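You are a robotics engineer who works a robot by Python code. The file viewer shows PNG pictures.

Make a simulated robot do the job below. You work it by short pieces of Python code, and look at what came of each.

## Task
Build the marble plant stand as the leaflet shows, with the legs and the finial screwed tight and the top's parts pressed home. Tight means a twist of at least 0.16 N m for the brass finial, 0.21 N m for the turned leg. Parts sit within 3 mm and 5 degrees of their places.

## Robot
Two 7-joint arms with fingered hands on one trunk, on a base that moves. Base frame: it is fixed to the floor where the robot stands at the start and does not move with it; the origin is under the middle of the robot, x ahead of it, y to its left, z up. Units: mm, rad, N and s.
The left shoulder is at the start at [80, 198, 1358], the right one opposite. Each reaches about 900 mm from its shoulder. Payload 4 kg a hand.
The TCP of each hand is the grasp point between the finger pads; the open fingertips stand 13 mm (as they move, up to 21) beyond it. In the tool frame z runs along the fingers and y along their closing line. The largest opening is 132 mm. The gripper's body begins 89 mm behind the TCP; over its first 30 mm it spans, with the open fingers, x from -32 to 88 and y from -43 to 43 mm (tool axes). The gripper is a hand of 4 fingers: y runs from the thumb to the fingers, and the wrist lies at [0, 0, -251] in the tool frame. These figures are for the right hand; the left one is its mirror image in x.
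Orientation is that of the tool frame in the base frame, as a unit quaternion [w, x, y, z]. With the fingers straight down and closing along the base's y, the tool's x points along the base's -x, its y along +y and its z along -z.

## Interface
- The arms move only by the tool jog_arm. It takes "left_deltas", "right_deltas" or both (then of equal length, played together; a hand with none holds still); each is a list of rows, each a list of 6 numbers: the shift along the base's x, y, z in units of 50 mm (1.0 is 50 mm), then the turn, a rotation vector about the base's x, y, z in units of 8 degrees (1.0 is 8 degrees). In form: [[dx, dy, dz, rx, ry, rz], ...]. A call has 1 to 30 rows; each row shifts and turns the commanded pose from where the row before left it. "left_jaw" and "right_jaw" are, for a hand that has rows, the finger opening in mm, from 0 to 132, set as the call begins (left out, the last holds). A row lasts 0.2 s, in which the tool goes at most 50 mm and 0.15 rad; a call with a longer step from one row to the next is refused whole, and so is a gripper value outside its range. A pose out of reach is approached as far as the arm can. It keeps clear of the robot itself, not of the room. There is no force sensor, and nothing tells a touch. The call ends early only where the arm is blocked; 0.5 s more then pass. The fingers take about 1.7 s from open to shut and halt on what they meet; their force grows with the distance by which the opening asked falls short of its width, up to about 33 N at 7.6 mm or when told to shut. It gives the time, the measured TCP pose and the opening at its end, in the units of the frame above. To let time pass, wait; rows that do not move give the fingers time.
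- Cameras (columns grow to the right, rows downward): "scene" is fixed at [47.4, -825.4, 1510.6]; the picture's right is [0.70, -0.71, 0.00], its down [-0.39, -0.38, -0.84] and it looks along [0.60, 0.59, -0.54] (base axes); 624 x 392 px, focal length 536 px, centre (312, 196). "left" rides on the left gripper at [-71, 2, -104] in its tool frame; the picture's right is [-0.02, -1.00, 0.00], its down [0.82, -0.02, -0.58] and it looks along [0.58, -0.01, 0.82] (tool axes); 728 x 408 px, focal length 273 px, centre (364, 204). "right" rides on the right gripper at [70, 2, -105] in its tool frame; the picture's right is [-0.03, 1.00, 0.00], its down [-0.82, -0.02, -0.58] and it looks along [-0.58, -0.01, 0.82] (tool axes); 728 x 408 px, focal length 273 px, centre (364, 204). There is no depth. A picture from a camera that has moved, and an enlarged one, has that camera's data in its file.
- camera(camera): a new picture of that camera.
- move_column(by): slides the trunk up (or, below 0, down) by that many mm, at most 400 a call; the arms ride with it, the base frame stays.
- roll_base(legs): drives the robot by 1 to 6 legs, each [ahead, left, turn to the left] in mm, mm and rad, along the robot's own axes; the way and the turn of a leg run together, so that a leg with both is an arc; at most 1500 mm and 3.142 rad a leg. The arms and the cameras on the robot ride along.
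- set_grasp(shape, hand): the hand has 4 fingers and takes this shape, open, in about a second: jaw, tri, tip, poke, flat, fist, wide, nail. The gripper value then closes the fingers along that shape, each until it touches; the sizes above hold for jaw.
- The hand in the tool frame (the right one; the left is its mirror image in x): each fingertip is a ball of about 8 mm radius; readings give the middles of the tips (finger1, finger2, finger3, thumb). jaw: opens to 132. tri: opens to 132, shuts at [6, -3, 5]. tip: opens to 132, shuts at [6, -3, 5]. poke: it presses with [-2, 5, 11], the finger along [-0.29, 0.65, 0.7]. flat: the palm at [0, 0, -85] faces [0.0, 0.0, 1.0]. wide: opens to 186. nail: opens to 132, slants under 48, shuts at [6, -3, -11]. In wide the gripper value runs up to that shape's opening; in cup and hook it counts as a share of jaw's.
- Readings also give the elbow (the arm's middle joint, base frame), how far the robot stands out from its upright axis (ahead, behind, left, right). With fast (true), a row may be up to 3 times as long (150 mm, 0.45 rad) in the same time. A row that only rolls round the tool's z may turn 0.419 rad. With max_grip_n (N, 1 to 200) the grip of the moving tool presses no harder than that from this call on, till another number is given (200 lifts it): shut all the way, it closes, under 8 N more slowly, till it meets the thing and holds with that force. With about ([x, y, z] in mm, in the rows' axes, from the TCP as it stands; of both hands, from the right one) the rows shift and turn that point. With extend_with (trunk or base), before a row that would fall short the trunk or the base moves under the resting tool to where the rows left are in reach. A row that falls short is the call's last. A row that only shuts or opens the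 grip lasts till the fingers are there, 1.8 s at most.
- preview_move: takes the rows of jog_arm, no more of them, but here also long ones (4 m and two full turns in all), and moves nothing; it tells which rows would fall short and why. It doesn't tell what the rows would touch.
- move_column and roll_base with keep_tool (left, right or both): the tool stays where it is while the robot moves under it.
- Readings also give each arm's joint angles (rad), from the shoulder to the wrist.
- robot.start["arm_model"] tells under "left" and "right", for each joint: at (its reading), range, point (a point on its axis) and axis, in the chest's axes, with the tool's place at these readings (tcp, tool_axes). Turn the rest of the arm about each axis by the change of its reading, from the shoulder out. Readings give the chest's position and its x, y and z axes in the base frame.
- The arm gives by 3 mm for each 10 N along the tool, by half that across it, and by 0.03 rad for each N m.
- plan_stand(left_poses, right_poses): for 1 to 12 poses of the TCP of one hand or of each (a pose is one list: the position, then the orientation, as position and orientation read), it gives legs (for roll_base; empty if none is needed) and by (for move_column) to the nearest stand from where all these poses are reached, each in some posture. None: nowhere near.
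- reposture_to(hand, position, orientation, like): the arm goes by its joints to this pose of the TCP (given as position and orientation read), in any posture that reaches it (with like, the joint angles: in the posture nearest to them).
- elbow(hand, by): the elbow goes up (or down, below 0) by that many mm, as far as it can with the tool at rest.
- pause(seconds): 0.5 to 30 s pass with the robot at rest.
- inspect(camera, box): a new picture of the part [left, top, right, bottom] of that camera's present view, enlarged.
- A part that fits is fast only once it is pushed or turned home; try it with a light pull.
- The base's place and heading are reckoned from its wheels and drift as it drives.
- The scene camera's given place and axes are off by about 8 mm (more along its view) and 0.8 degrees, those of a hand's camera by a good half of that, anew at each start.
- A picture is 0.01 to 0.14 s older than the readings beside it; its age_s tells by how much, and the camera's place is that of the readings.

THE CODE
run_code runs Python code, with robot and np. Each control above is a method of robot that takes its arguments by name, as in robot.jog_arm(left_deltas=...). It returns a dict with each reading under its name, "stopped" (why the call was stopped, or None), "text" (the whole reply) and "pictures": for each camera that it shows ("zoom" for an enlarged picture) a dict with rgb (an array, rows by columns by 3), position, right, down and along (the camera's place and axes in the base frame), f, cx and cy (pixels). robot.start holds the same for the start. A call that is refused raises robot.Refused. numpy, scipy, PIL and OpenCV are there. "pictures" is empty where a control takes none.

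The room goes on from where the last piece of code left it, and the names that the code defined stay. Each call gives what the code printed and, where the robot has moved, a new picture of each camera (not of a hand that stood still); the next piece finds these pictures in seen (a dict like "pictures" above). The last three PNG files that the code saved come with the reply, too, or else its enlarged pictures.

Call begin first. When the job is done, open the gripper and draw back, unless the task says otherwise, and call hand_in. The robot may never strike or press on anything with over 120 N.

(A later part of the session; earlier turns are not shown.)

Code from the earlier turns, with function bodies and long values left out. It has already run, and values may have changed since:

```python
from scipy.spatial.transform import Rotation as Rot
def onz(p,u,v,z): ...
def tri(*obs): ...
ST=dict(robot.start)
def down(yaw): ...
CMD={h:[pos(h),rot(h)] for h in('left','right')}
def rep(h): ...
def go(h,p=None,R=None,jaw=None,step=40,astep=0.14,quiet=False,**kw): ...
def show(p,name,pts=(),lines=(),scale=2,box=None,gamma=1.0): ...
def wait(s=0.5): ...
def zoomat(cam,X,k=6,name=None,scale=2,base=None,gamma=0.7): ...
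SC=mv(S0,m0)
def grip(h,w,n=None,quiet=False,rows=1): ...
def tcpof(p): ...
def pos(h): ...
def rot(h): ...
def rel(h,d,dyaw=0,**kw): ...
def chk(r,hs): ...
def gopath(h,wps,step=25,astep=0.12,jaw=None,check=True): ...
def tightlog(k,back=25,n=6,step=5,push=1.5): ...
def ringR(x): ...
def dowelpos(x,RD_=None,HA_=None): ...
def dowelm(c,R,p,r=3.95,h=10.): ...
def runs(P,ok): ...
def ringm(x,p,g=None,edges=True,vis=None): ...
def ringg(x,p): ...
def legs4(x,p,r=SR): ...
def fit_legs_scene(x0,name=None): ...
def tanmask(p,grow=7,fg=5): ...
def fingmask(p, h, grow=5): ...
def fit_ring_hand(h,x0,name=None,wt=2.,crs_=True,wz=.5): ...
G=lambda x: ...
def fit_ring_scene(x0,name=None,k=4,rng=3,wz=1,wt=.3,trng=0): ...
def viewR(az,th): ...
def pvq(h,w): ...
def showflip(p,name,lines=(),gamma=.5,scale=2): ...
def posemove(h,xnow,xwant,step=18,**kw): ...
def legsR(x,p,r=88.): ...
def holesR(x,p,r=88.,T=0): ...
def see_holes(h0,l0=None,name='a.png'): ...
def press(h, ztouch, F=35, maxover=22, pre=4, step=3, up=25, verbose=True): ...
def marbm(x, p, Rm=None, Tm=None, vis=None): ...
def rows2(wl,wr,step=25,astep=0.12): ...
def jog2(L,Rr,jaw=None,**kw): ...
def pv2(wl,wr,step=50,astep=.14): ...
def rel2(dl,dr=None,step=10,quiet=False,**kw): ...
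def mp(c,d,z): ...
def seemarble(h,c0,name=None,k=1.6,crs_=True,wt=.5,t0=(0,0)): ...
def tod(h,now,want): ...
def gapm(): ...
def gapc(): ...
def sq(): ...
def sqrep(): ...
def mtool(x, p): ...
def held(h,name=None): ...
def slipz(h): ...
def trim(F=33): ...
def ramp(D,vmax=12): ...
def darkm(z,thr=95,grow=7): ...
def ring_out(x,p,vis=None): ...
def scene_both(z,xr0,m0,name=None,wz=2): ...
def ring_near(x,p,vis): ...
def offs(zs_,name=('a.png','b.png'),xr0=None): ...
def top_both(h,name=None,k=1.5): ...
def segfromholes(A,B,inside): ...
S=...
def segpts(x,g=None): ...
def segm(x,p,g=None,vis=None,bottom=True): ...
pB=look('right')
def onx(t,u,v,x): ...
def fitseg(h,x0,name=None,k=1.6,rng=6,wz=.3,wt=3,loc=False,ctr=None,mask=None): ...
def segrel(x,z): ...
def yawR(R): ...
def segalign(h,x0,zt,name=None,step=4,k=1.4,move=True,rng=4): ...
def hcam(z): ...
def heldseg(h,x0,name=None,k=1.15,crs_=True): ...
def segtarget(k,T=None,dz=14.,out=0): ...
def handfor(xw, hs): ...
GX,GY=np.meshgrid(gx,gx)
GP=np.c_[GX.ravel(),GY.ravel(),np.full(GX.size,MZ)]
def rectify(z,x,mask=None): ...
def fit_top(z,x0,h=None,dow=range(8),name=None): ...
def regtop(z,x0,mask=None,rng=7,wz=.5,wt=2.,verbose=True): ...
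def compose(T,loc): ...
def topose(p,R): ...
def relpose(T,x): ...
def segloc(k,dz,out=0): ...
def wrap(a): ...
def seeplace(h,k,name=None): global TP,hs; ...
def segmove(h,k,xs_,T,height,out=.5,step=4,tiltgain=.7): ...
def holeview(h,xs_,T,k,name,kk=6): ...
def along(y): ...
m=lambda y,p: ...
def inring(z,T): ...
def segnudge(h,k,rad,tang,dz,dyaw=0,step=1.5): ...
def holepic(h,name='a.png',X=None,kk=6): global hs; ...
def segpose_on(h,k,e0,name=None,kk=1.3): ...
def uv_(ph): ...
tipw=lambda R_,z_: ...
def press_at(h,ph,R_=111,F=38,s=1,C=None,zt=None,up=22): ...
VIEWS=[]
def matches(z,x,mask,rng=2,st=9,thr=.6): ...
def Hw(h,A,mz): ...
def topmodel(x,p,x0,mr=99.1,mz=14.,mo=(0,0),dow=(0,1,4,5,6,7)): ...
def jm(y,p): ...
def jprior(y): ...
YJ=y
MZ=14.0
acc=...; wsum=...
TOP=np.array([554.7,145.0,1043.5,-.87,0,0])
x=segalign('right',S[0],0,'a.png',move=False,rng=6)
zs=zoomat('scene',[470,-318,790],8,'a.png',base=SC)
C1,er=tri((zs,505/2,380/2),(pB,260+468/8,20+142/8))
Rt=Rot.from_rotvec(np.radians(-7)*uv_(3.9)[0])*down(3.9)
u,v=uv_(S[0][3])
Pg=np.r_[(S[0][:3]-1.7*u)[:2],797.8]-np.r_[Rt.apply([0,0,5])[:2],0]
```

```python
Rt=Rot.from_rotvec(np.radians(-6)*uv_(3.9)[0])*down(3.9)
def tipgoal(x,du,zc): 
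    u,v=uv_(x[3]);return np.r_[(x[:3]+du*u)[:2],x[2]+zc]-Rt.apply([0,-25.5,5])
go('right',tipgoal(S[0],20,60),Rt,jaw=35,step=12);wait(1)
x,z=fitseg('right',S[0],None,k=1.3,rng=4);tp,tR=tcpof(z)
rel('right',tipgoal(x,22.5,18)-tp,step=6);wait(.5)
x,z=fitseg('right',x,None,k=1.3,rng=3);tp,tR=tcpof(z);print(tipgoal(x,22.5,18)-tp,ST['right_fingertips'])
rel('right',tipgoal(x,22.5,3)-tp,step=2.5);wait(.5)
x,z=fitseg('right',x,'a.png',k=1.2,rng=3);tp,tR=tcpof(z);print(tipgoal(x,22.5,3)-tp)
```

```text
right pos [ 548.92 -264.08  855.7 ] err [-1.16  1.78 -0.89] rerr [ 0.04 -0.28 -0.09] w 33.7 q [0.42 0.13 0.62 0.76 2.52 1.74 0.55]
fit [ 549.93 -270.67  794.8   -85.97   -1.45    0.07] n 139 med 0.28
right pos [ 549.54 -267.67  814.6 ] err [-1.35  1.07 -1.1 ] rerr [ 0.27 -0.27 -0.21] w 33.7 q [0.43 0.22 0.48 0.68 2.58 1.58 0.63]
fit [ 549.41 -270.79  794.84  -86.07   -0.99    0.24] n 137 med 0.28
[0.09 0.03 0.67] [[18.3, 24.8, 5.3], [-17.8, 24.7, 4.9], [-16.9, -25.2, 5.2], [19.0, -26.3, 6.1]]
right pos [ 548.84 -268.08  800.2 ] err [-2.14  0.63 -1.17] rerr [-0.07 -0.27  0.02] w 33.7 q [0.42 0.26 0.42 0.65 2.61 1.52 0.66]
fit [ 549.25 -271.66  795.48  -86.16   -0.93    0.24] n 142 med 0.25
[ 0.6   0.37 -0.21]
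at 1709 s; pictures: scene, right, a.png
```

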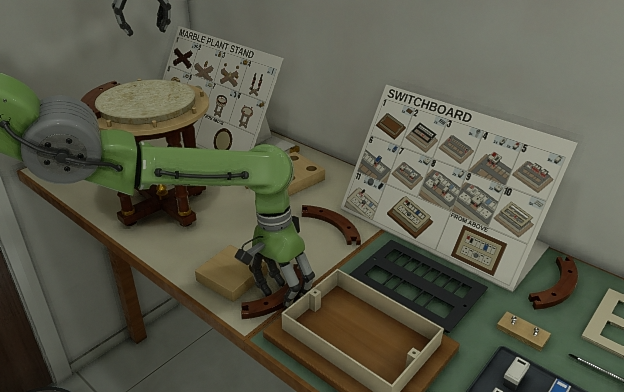

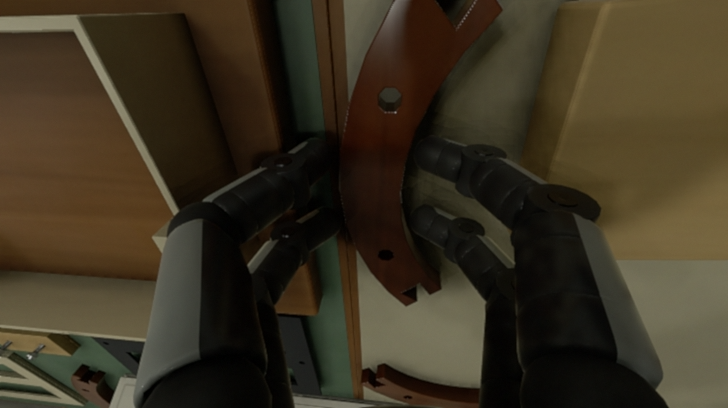

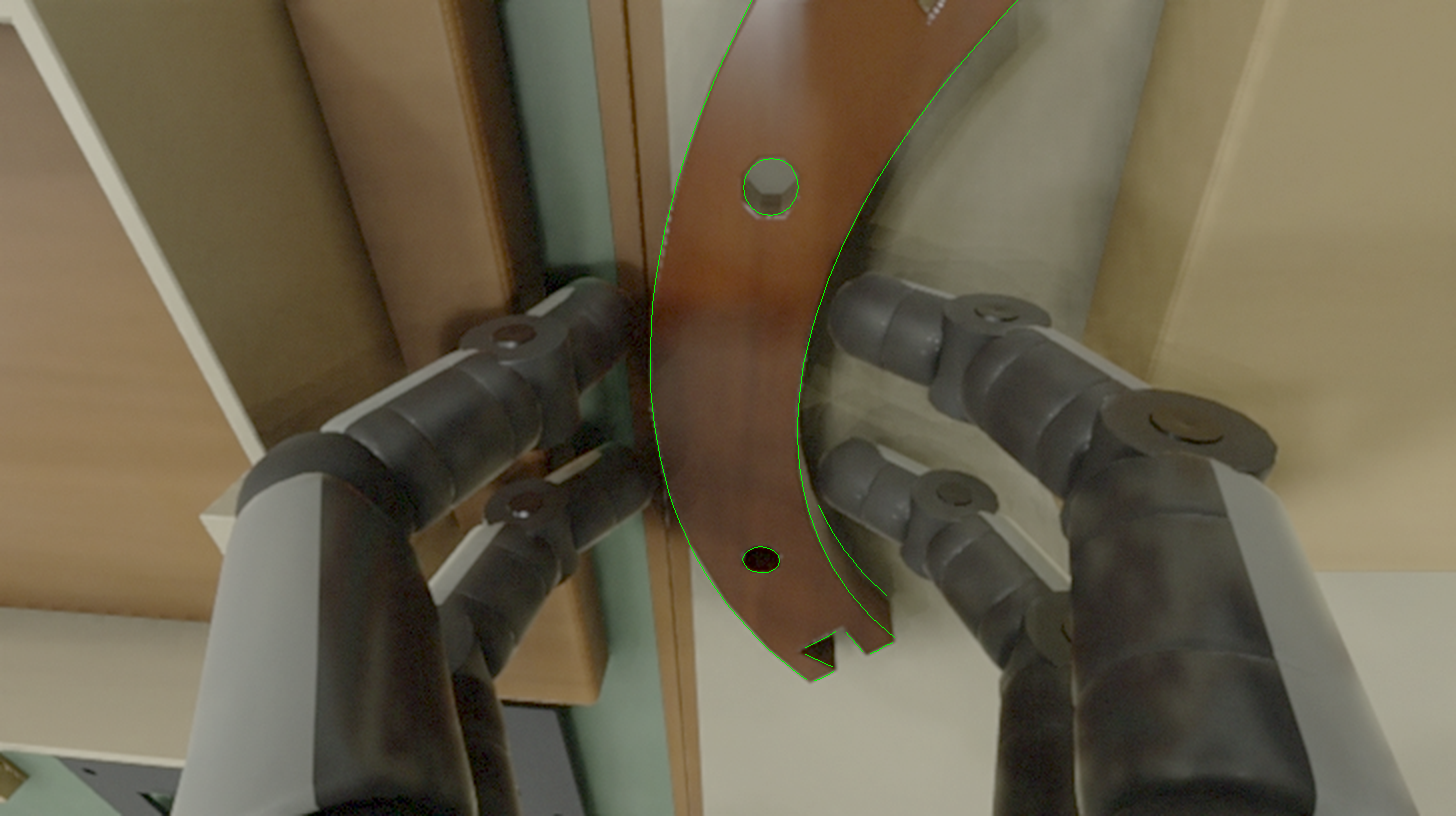

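```python
u,v=uv_(x[3])
rel('right',-11.5*u,step=1.5);wait(.5);rel('right',1.5*u,quiet=True);rel('right',[0,0,22],step=5,quiet=True)
go('right',None,down(3.9),jaw=37,astep=.05);wait(.8)
x0=np.r_[x[:3]-9*u,x[3],0,0];x0[2]=794.4
x=segalign('right',x0,16,step=4)
x=segalign('right',x,4.6,'a.png',step=2.5)
x=segalign('right',x,4.6,'b.png',move=False);print(x,pos('right'))
```

```text
right pos [ 549.08 -257.88  799.2 ] err [-1.13 -0.64 -2.17] rerr [-0.07 -0.27  0.02] w 33.8 q [0.4  0.23 0.44 0.67 2.6  1.53 0.68]
right pos [ 549.18 -258.18  822.3 ] err [-1.13  0.56 -1.07] rerr [-0.11 -0.12 -0.  ] w 35.7 q [0.45 0.25 0.49 0.66 2.64 1.66 0.55]
fit [ 549.38 -261.78  794.44  -85.7    -0.06    0.3 ] n 152 med 0.26
seg in tool [-0.25 -2.97 28.53] dyaw 0.49 s -1.0
fit [ 548.99 -261.72  795.17  -85.79   -0.74    0.28] n 153 med 0.27
seg in tool [ 0.32 -2.6  15.8 ] dyaw -0.06 s -1.0
fit [ 549.58 -262.15  795.48  -85.75   -0.68    0.15] n 152 med 0.26
seg in tool [-0.07 -1.25  4.46] dyaw -0.08 s -1.0
[ 549.58 -262.15  795.48  -85.75   -0.68    0.15] [ 549.9  -260.67  799.2 ]
at 1718 s; pictures: scene, right, a.png, b.png
```

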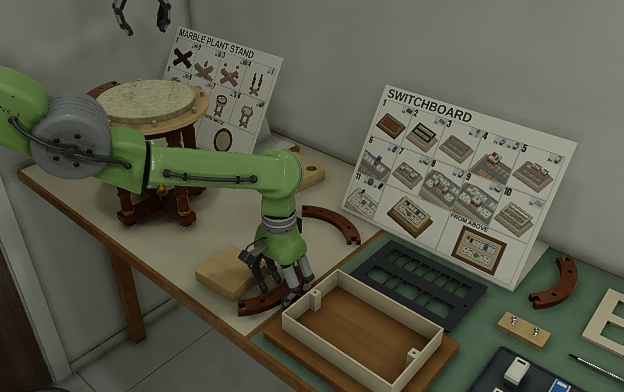

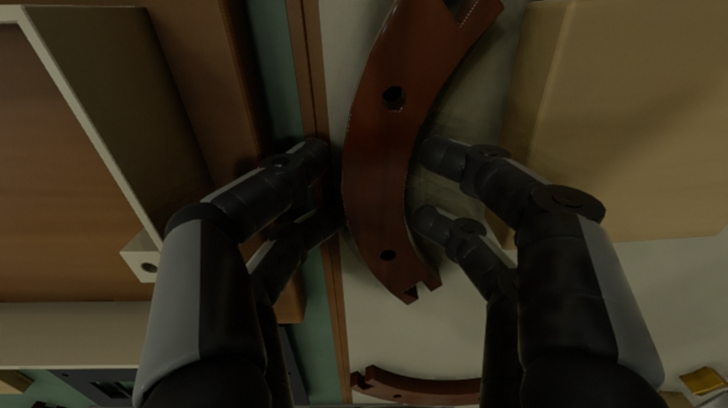

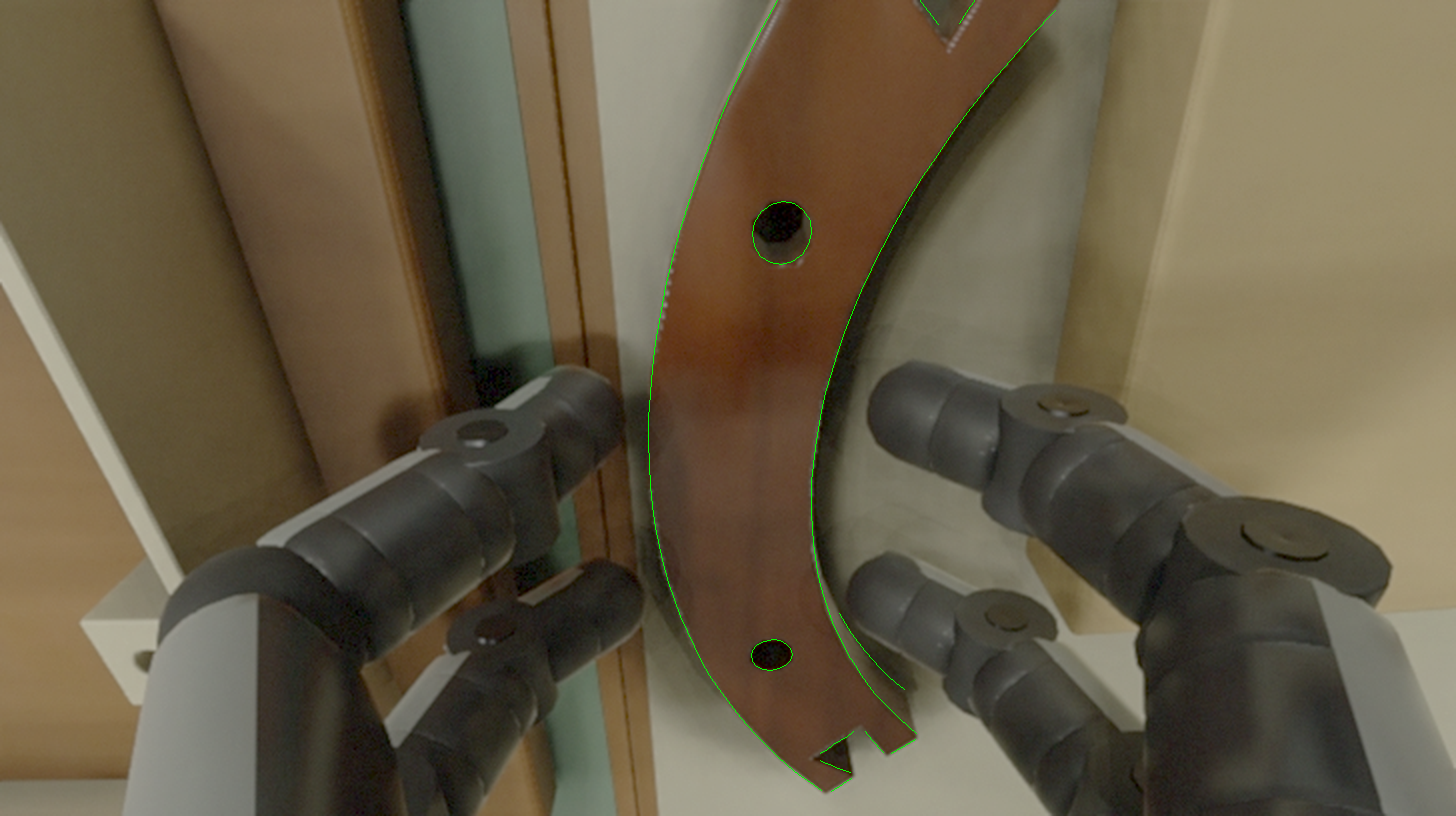

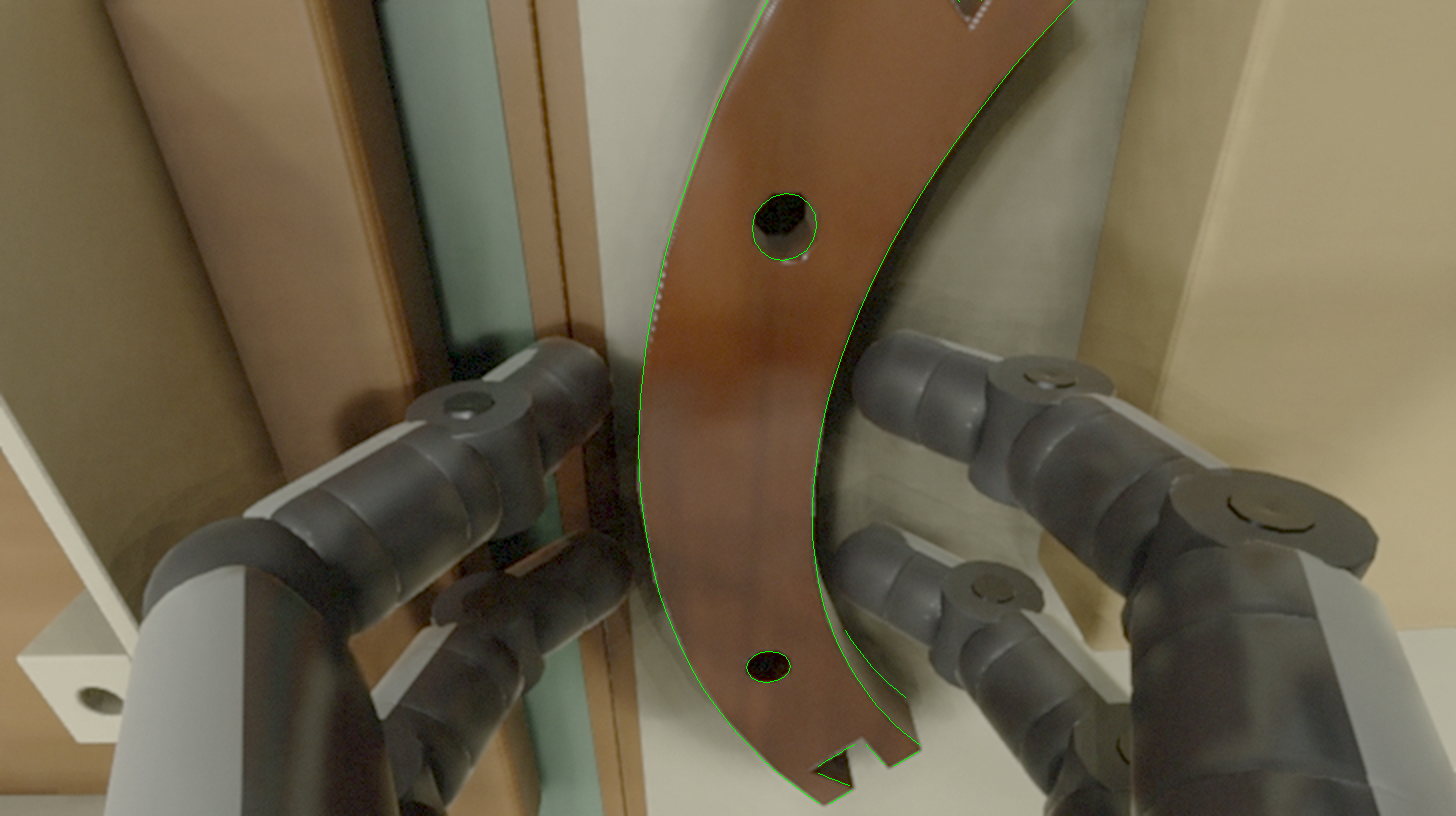

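```python
rel('right',rot('right').apply([0,.4,0]),quiet=True)
grip('right',15,n=10);wait(1.2)
hs,z=heldseg('right',[0,-1.7,-4,-89.6,0,0])
rel('right',[0,0,8],step=3);wait(1.5)
hs,z=heldseg('right',hs,'a.png');print(ST['right_fingertips'],ST['right_width'])
```

```text
right w 26.7 [[17.3, 22.5, 4.6], [-17.7, 20.0, 5.1], [-17.5, -20.8, 4.3], [19.1, -19.8, 5.4]]
fit [  0.21  -1.55  -3.78 -90.02  -0.65   0.17] n 132 med 0.25
right pos [ 549.61 -261.77  805.6 ] err [-0.78 -1.22 -2.05] rerr [0.11 0.   0.04] w 26.7 q [0.46 0.3  0.42 0.62 2.67 1.59 0.56]
fit [  0.17  -1.56  -3.89 -90.07  -0.48   0.11] n 130 med 0.26
[[17.3, 22.5, 4.6], [-17.7, 20.0, 5.1], [-17.5, -20.8, 4.3], [19.1, -19.8, 5.4]] 26.7
at 1723 s; pictures: scene, right, a.png
```

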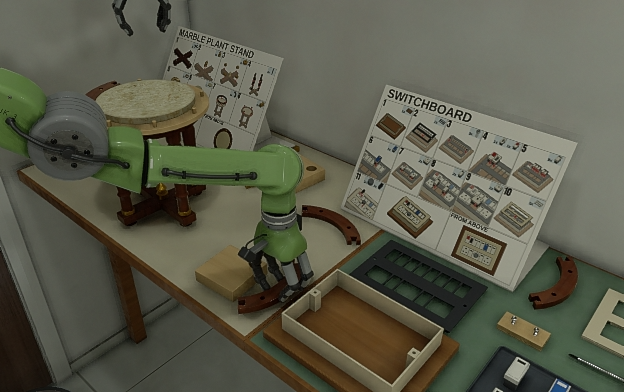

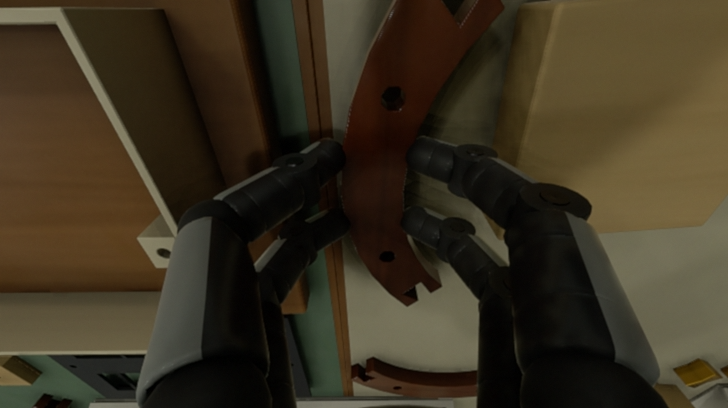

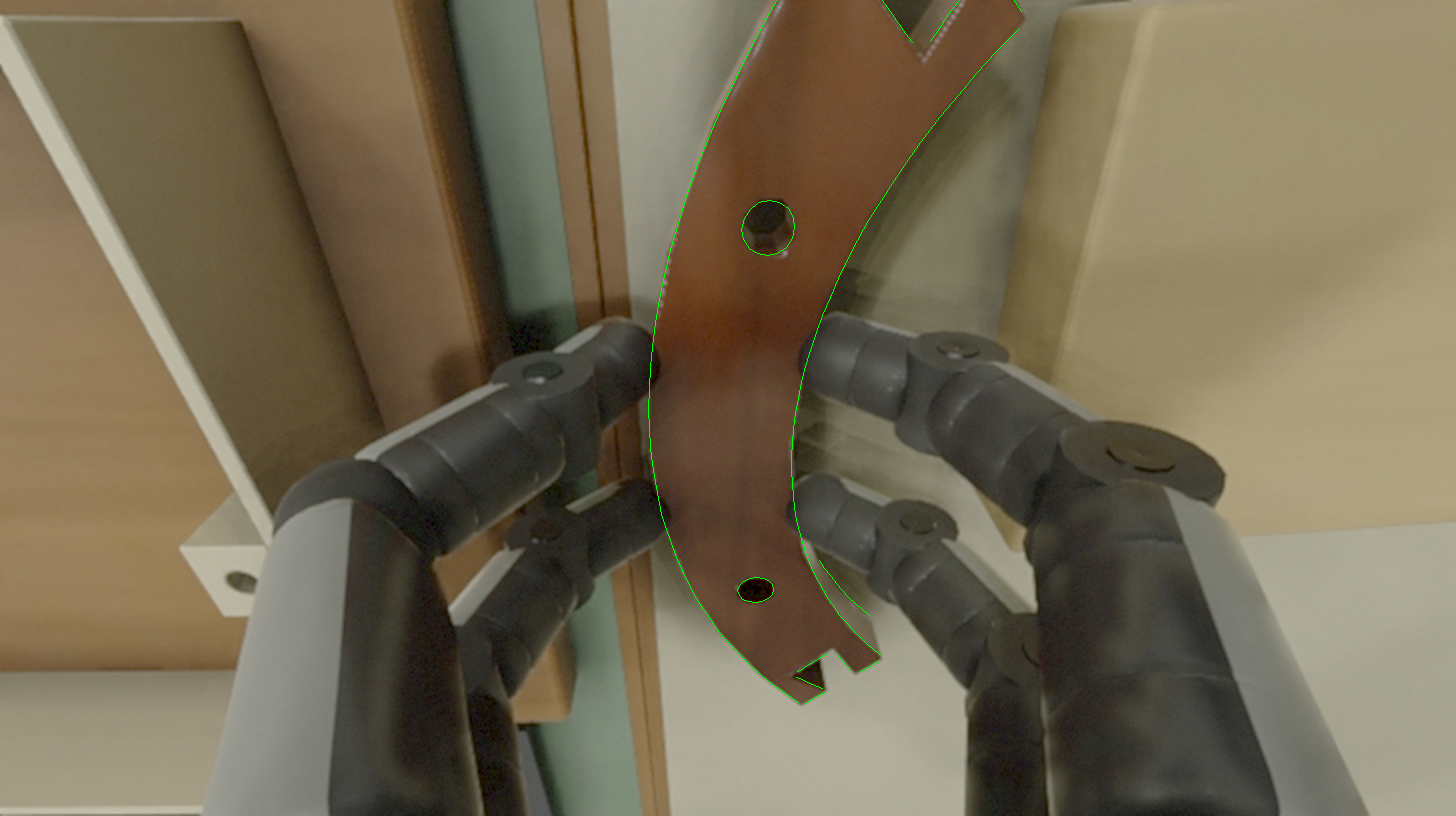

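```python
k=3
xt=segtarget(k,dz=14+14+18);Pw,Rw=handfor(xt,np.r_[hs[:4],0,0]);print(Pw,yawR(Rw))
P=CMD['right'][0]
gopath('right',[(P+[0,2,30],CMD['right'][1]),(P+[0,10,70],CMD['right'][1]),(np.array([610,-90,1098.]),down(25)),(Pw,Rw)],step=22);wait(.6)
TP=TOP.copy()
xs_,T,e=seeplace('right',k)
segmove('right',k,xs_,T,16.5,out=.3);wait(.5)
xs_,T,e=seeplace('right',k,'c.png')
zh=holeview('right',xs_,T,k,'a.png')
```

```text
[ 633.56   63.45 1093.39] 44.199566750779994
every row is in reach
right pos [ 632.93   64.94 1091.8 ] err [-0.63  1.48 -1.59] rerr [ 0.28 -0.38 -0.31] w 26.7 q [-0.22  0.3   1.04  0.59  2.16  2.5   0.04]
fit [  0.22  -1.57  -3.99 -90.03  -0.57   0.08] n 128 med 0.25
regtop [ 553.79  145.1  1043.52   -0.89    0.03    0.05] n 98 med mm 0.08
  error radial -1.15 tang -0.50 height 32.46 yaw -0.30 tilt [ 0.35 -0.78]
fit [  0.14  -1.6   -3.95 -90.07  -0.54   0.02] n 133 med 0.25
regtop [ 554.61  145.47 1042.01   -0.92    0.15    0.14] n 88 med mm 0.07
  error radial 0.77 tang -0.88 height 17.15 yaw 0.21 tilt [-0.2  -0.38]
at 1732 s; pictures: scene, right, c.png, a.png
```

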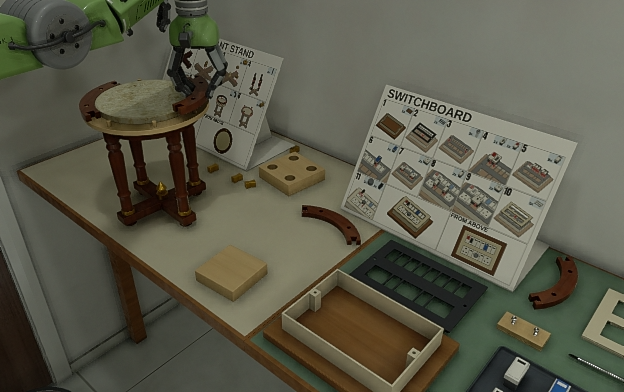

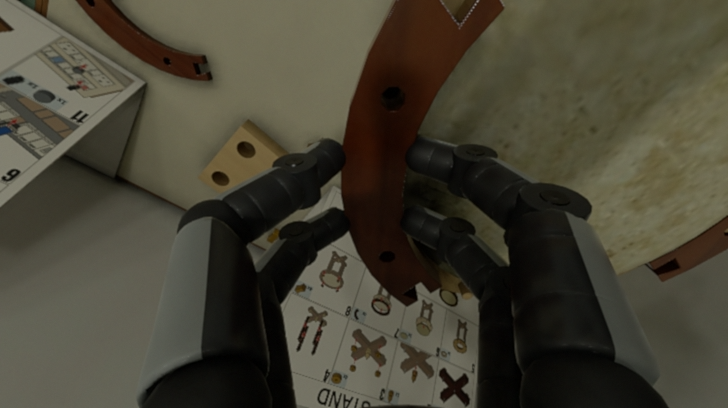

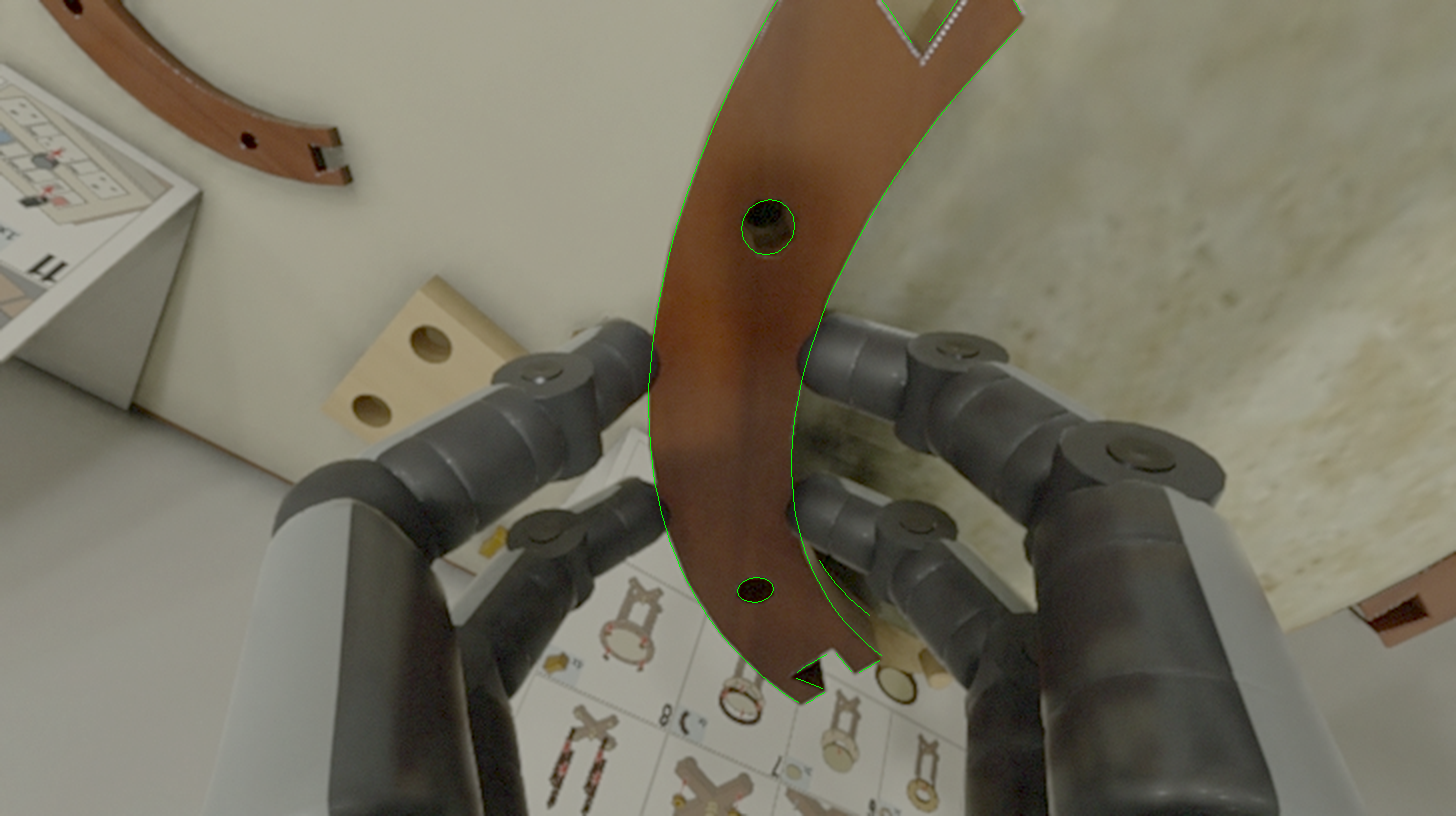

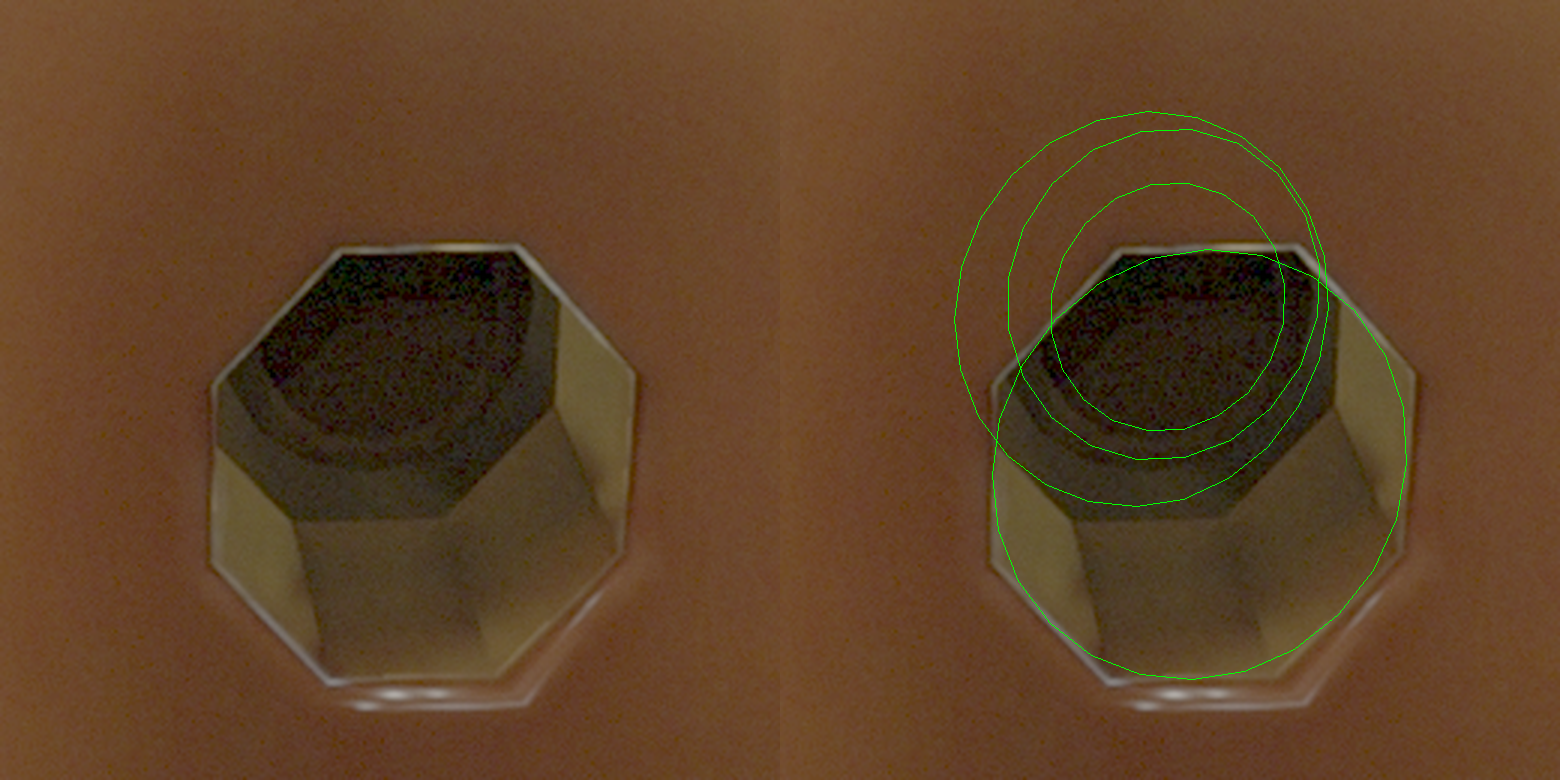

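```python
def insertseg(h,k,out=.3,final=8.5):
    global xs_,T,e
    for i in range(3):
        segmove(h,k,xs_,T,15.2,out=out,step=1.5);wait(.5);xs_,T,e=seeplace(h,k)
        if abs(e[0]-out)<.45 and abs(e[1])<.45 and abs(wrap(e[3]))<.2: break
    segnudge(h,k,(out-e[0])*.7,-e[1]*.7,11.8-e[2],0,step=.8);xs_,T,e=seeplace(h,k)
    segnudge(h,k,-e[0]*.7,-e[1]*.7,final-e[2],0,step=.8);xs_,T,e=seeplace(h,k)
insertseg('right',k)
zh=holeview('right',xs_,T,k,'a.png');print(ST['right_fingertips']);rep('right')
zs=zoomat('scene',xs_[:3],6,'c.png',base=SC)
```

```text
fit [  0.17  -1.59  -3.9  -90.06  -0.62   0.06] n 131 med 0.25
regtop [ 554.06  145.5  1042.15   -0.95    0.07    0.16] n 84 med mm 0.08
  error radial 0.10 tang -0.63 height 14.92 yaw 0.21 tilt [-0.21 -0.44]
fit [  0.19  -1.61  -3.91 -90.05  -0.59   0.1 ] n 129 med 0.24
regtop [ 554.76  146.04 1043.06   -0.98    0.1     0.16] n 83 med mm 0.06
  error radial 0.69 tang 0.95 height 15.10 yaw -0.28 tilt [0.18 0.08]
fit [  0.2   -1.61  -3.86 -90.05  -0.62   0.13] n 129 med 0.22
regtop [ 555.08  145.12 1041.35   -0.97    0.18    0.05] n 84 med mm 0.06
  error radial 0.41 tang 0.43 height 15.09 yaw 0.23 tilt [0.07 0.11]
fit [  0.2   -1.61  -3.92 -90.06  -0.49   0.09] n 129 med 0.25
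regtop [ 556.16  146.11 1041.7    -0.91    0.06   -0.12] n 82 med mm 0.07
  error radial 0.23 tang -0.59 height 11.47 yaw 0.16 tilt [0.07 0.33]
fit [  0.31  -2.23  -3.57 -90.01   0.75   0.43] n 126 med 0.24
regtop [ 554.93  145.54 1042.44   -0.84   -0.1     0.08] n 74 med mm 0.06
  error radial 0.02 tang 0.08 height 8.78 yaw 0.17 tilt [-0.21  1.71]
[[18.2, 19.0, 3.5], [-18.3, 18.3, 3.9], [-17.7, -19.6, 5.1], [17.2, -20.3, 5.6]]
right pos [ 633.84   62.84 1069.4 ] err [-0.98 -0.99 -0.21] rerr [ 0.19 -0.2   0.03] w 25.6 q [-0.21  0.31  1.    0.58  2.23  2.42  0.09]
at 1740 s; pictures: scene, right, a.png, c.png
```

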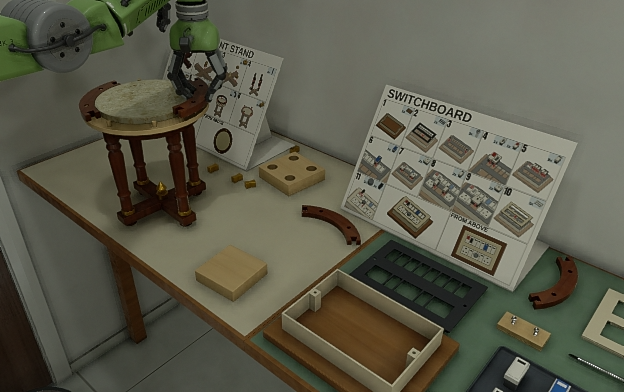

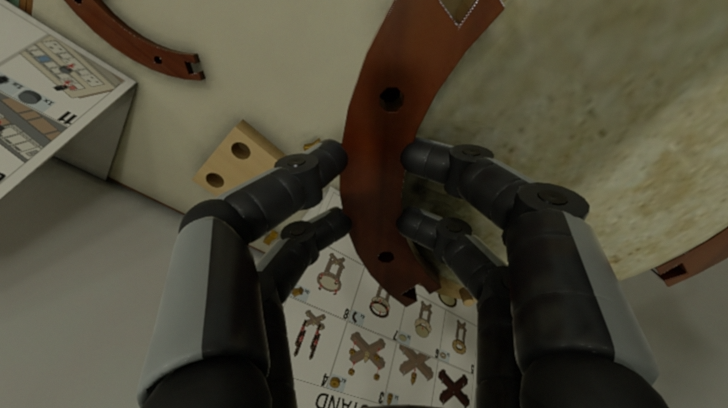

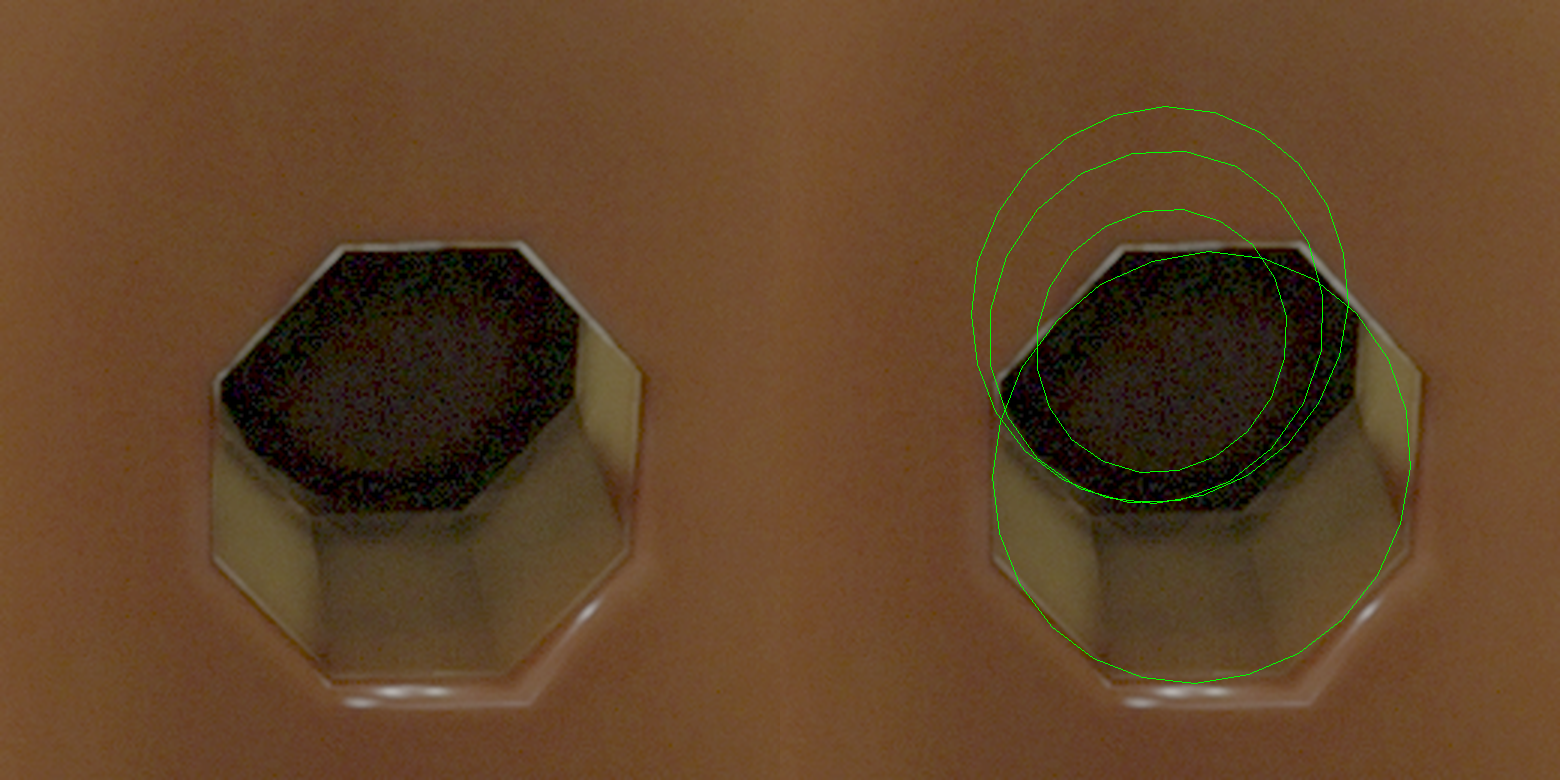

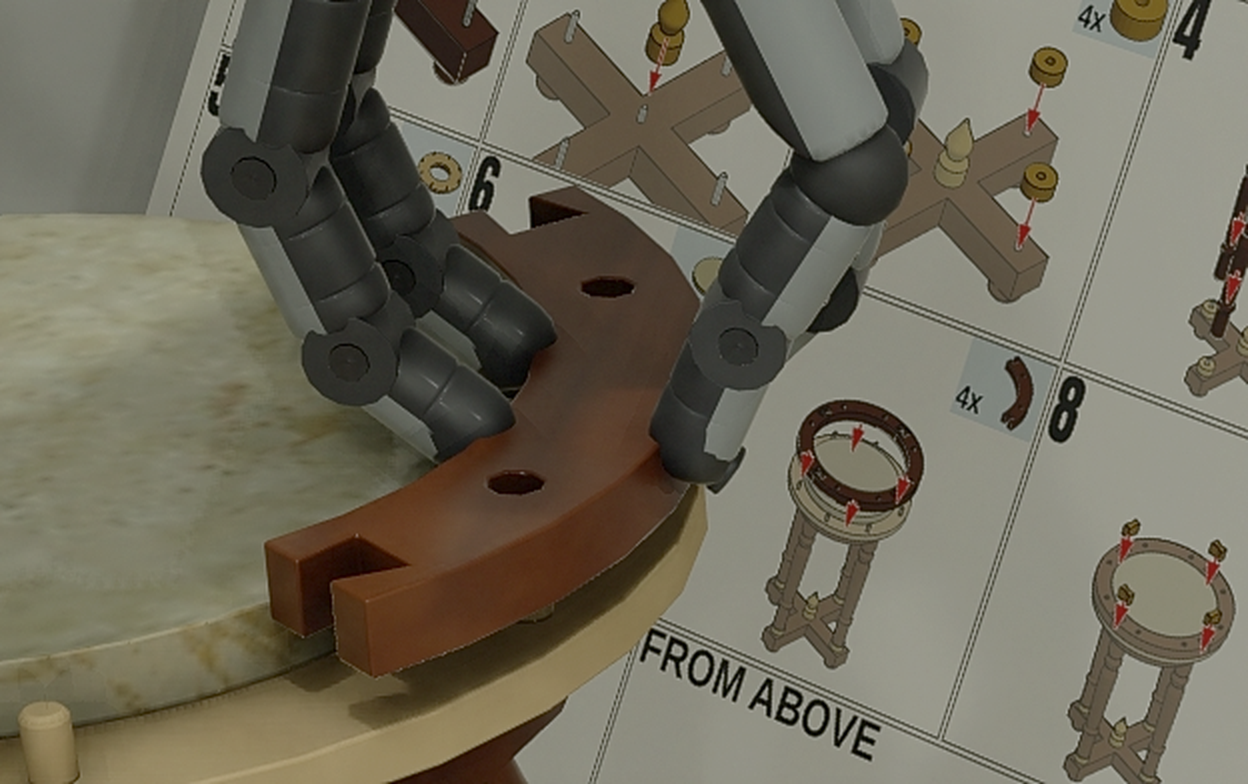

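```python
rel('right',[0,0,.8],quiet=True);grip('right',36,n=5);wait(.8);rel('right',[0,0,4],step=1.5,quiet=True);rel('right',[0,0,18],step=6);wait(.6)
y=segpose_on('right',k,np.array([0,0,1,0,0,0.]),'a.png')
zs=zoomat('scene',xs_[:3],6,'c.png',base=SC)
```

```text
right w 36.4 [[17.7, 24.5, 4.6], [-19.0, 23.7, 3.9], [-18.0, -24.6, 3.6], [18.1, -25.2, 5.5]]
right pos [ 632.94   63.64 1090.  ] err [-1.88 -0.2  -2.41] rerr [ 0.19 -0.2   0.03] w 35.9 q [-0.21  0.31  1.05  0.55  2.19  2.48  0.04]
regtop [ 555.07  144.25 1042.99   -0.85    0.09    0.06] n 99 med mm 0.07
fit [-0.14  0.8   0.89  0.03 -0.79 -1.49] n 138 med 0.32
at 1746 s; pictures: scene, right, a.png, c.png
```

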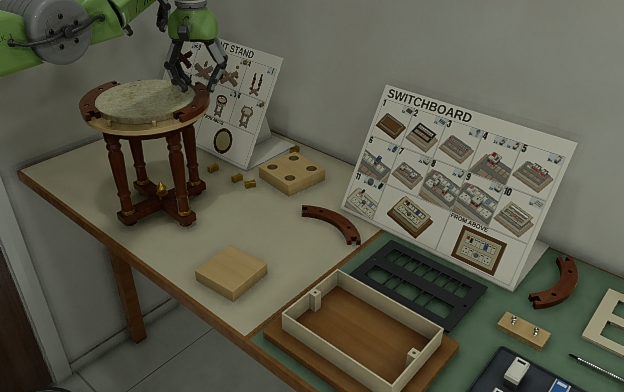

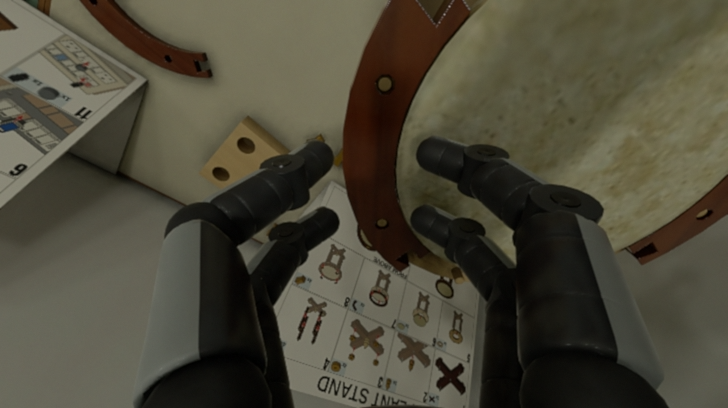

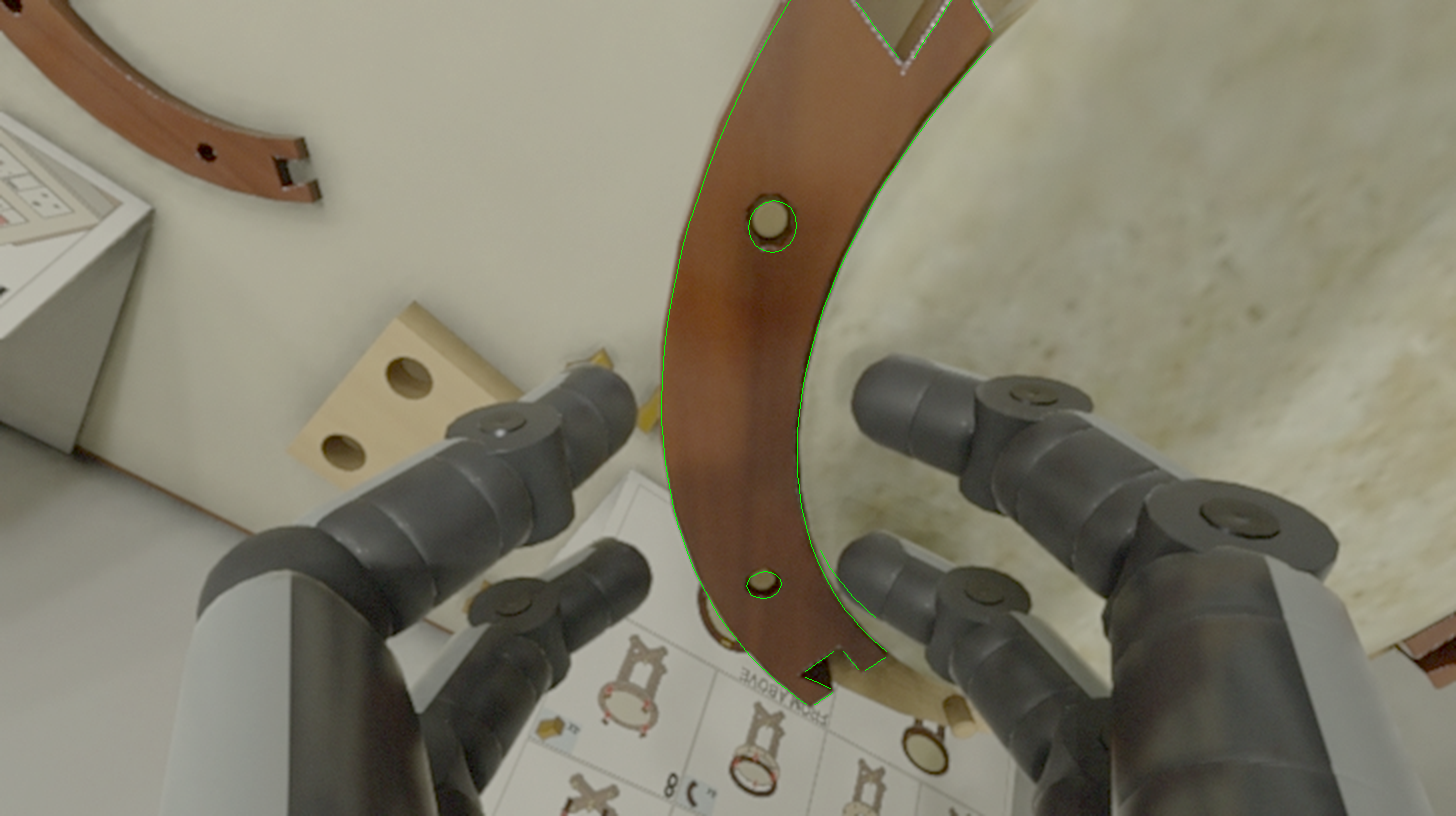

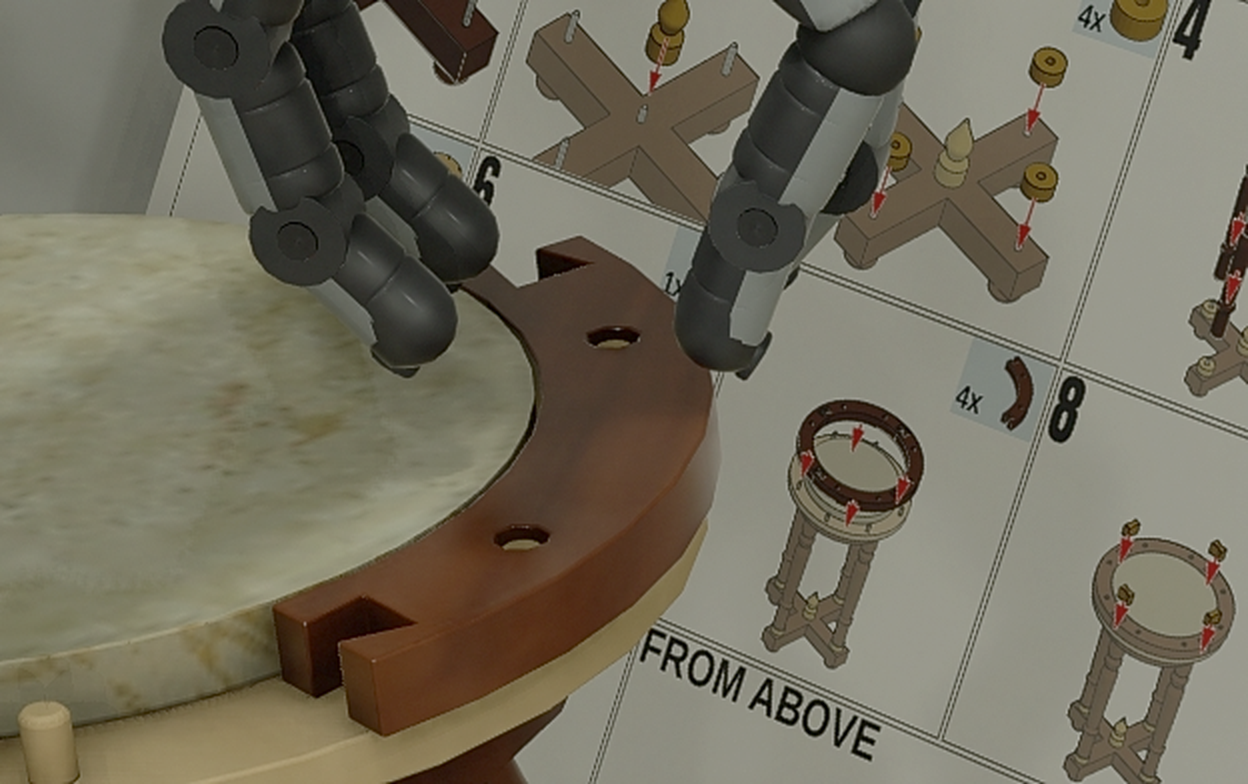

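```python
zs0=zs
grip('right',0,n=200);wait(.8)
press_at('right',292.1,s=-1);press_at('right',336.1,s=-1)
zs=zoomat('scene',xs_[:3],6,'c.png',base=SC)
```

```text
right w 0.0 [[18.8, 4.9, 5.2], [-18.5, 5.0, 4.1], [-18.8, -3.4, 4.6], [17.8, -3.9, 3.6]]
right press [(np.float64(3.0), np.float64(1070.9), 9), (np.float64(6.0), np.float64(1070.7), 19), (np.float64(9.0), np.float64(1070.6), 28), (np.float64(12.0), np.float64(1070.6), 38)] [ 595.66   42.81 1070.6 ] [[18.0, 5.0, 4.0], [-18.0, 5.0, 4.0], [-19.0, -3.0, 5.0], [18.0, -3.0, 4.0]]
right press [(np.float64(3.0), np.float64(1070.7), 14), (np.float64(6.0), np.float64(1070.6), 24), (np.float64(9.0), np.float64(1070.5), 33), (np.float64(10.6), np.float64(1070.2), 38), (np.float64(12.1), np.float64(1070.2), 43)] [ 656.02  100.38 1070.2 ] [[18.0, 6.0, 4.0], [-18.0, 5.0, 4.0], [-19.0, -3.0, 5.0], [18.0, -3.0, 4.0]]
at 1771 s; pictures: scene, right, c.png
```

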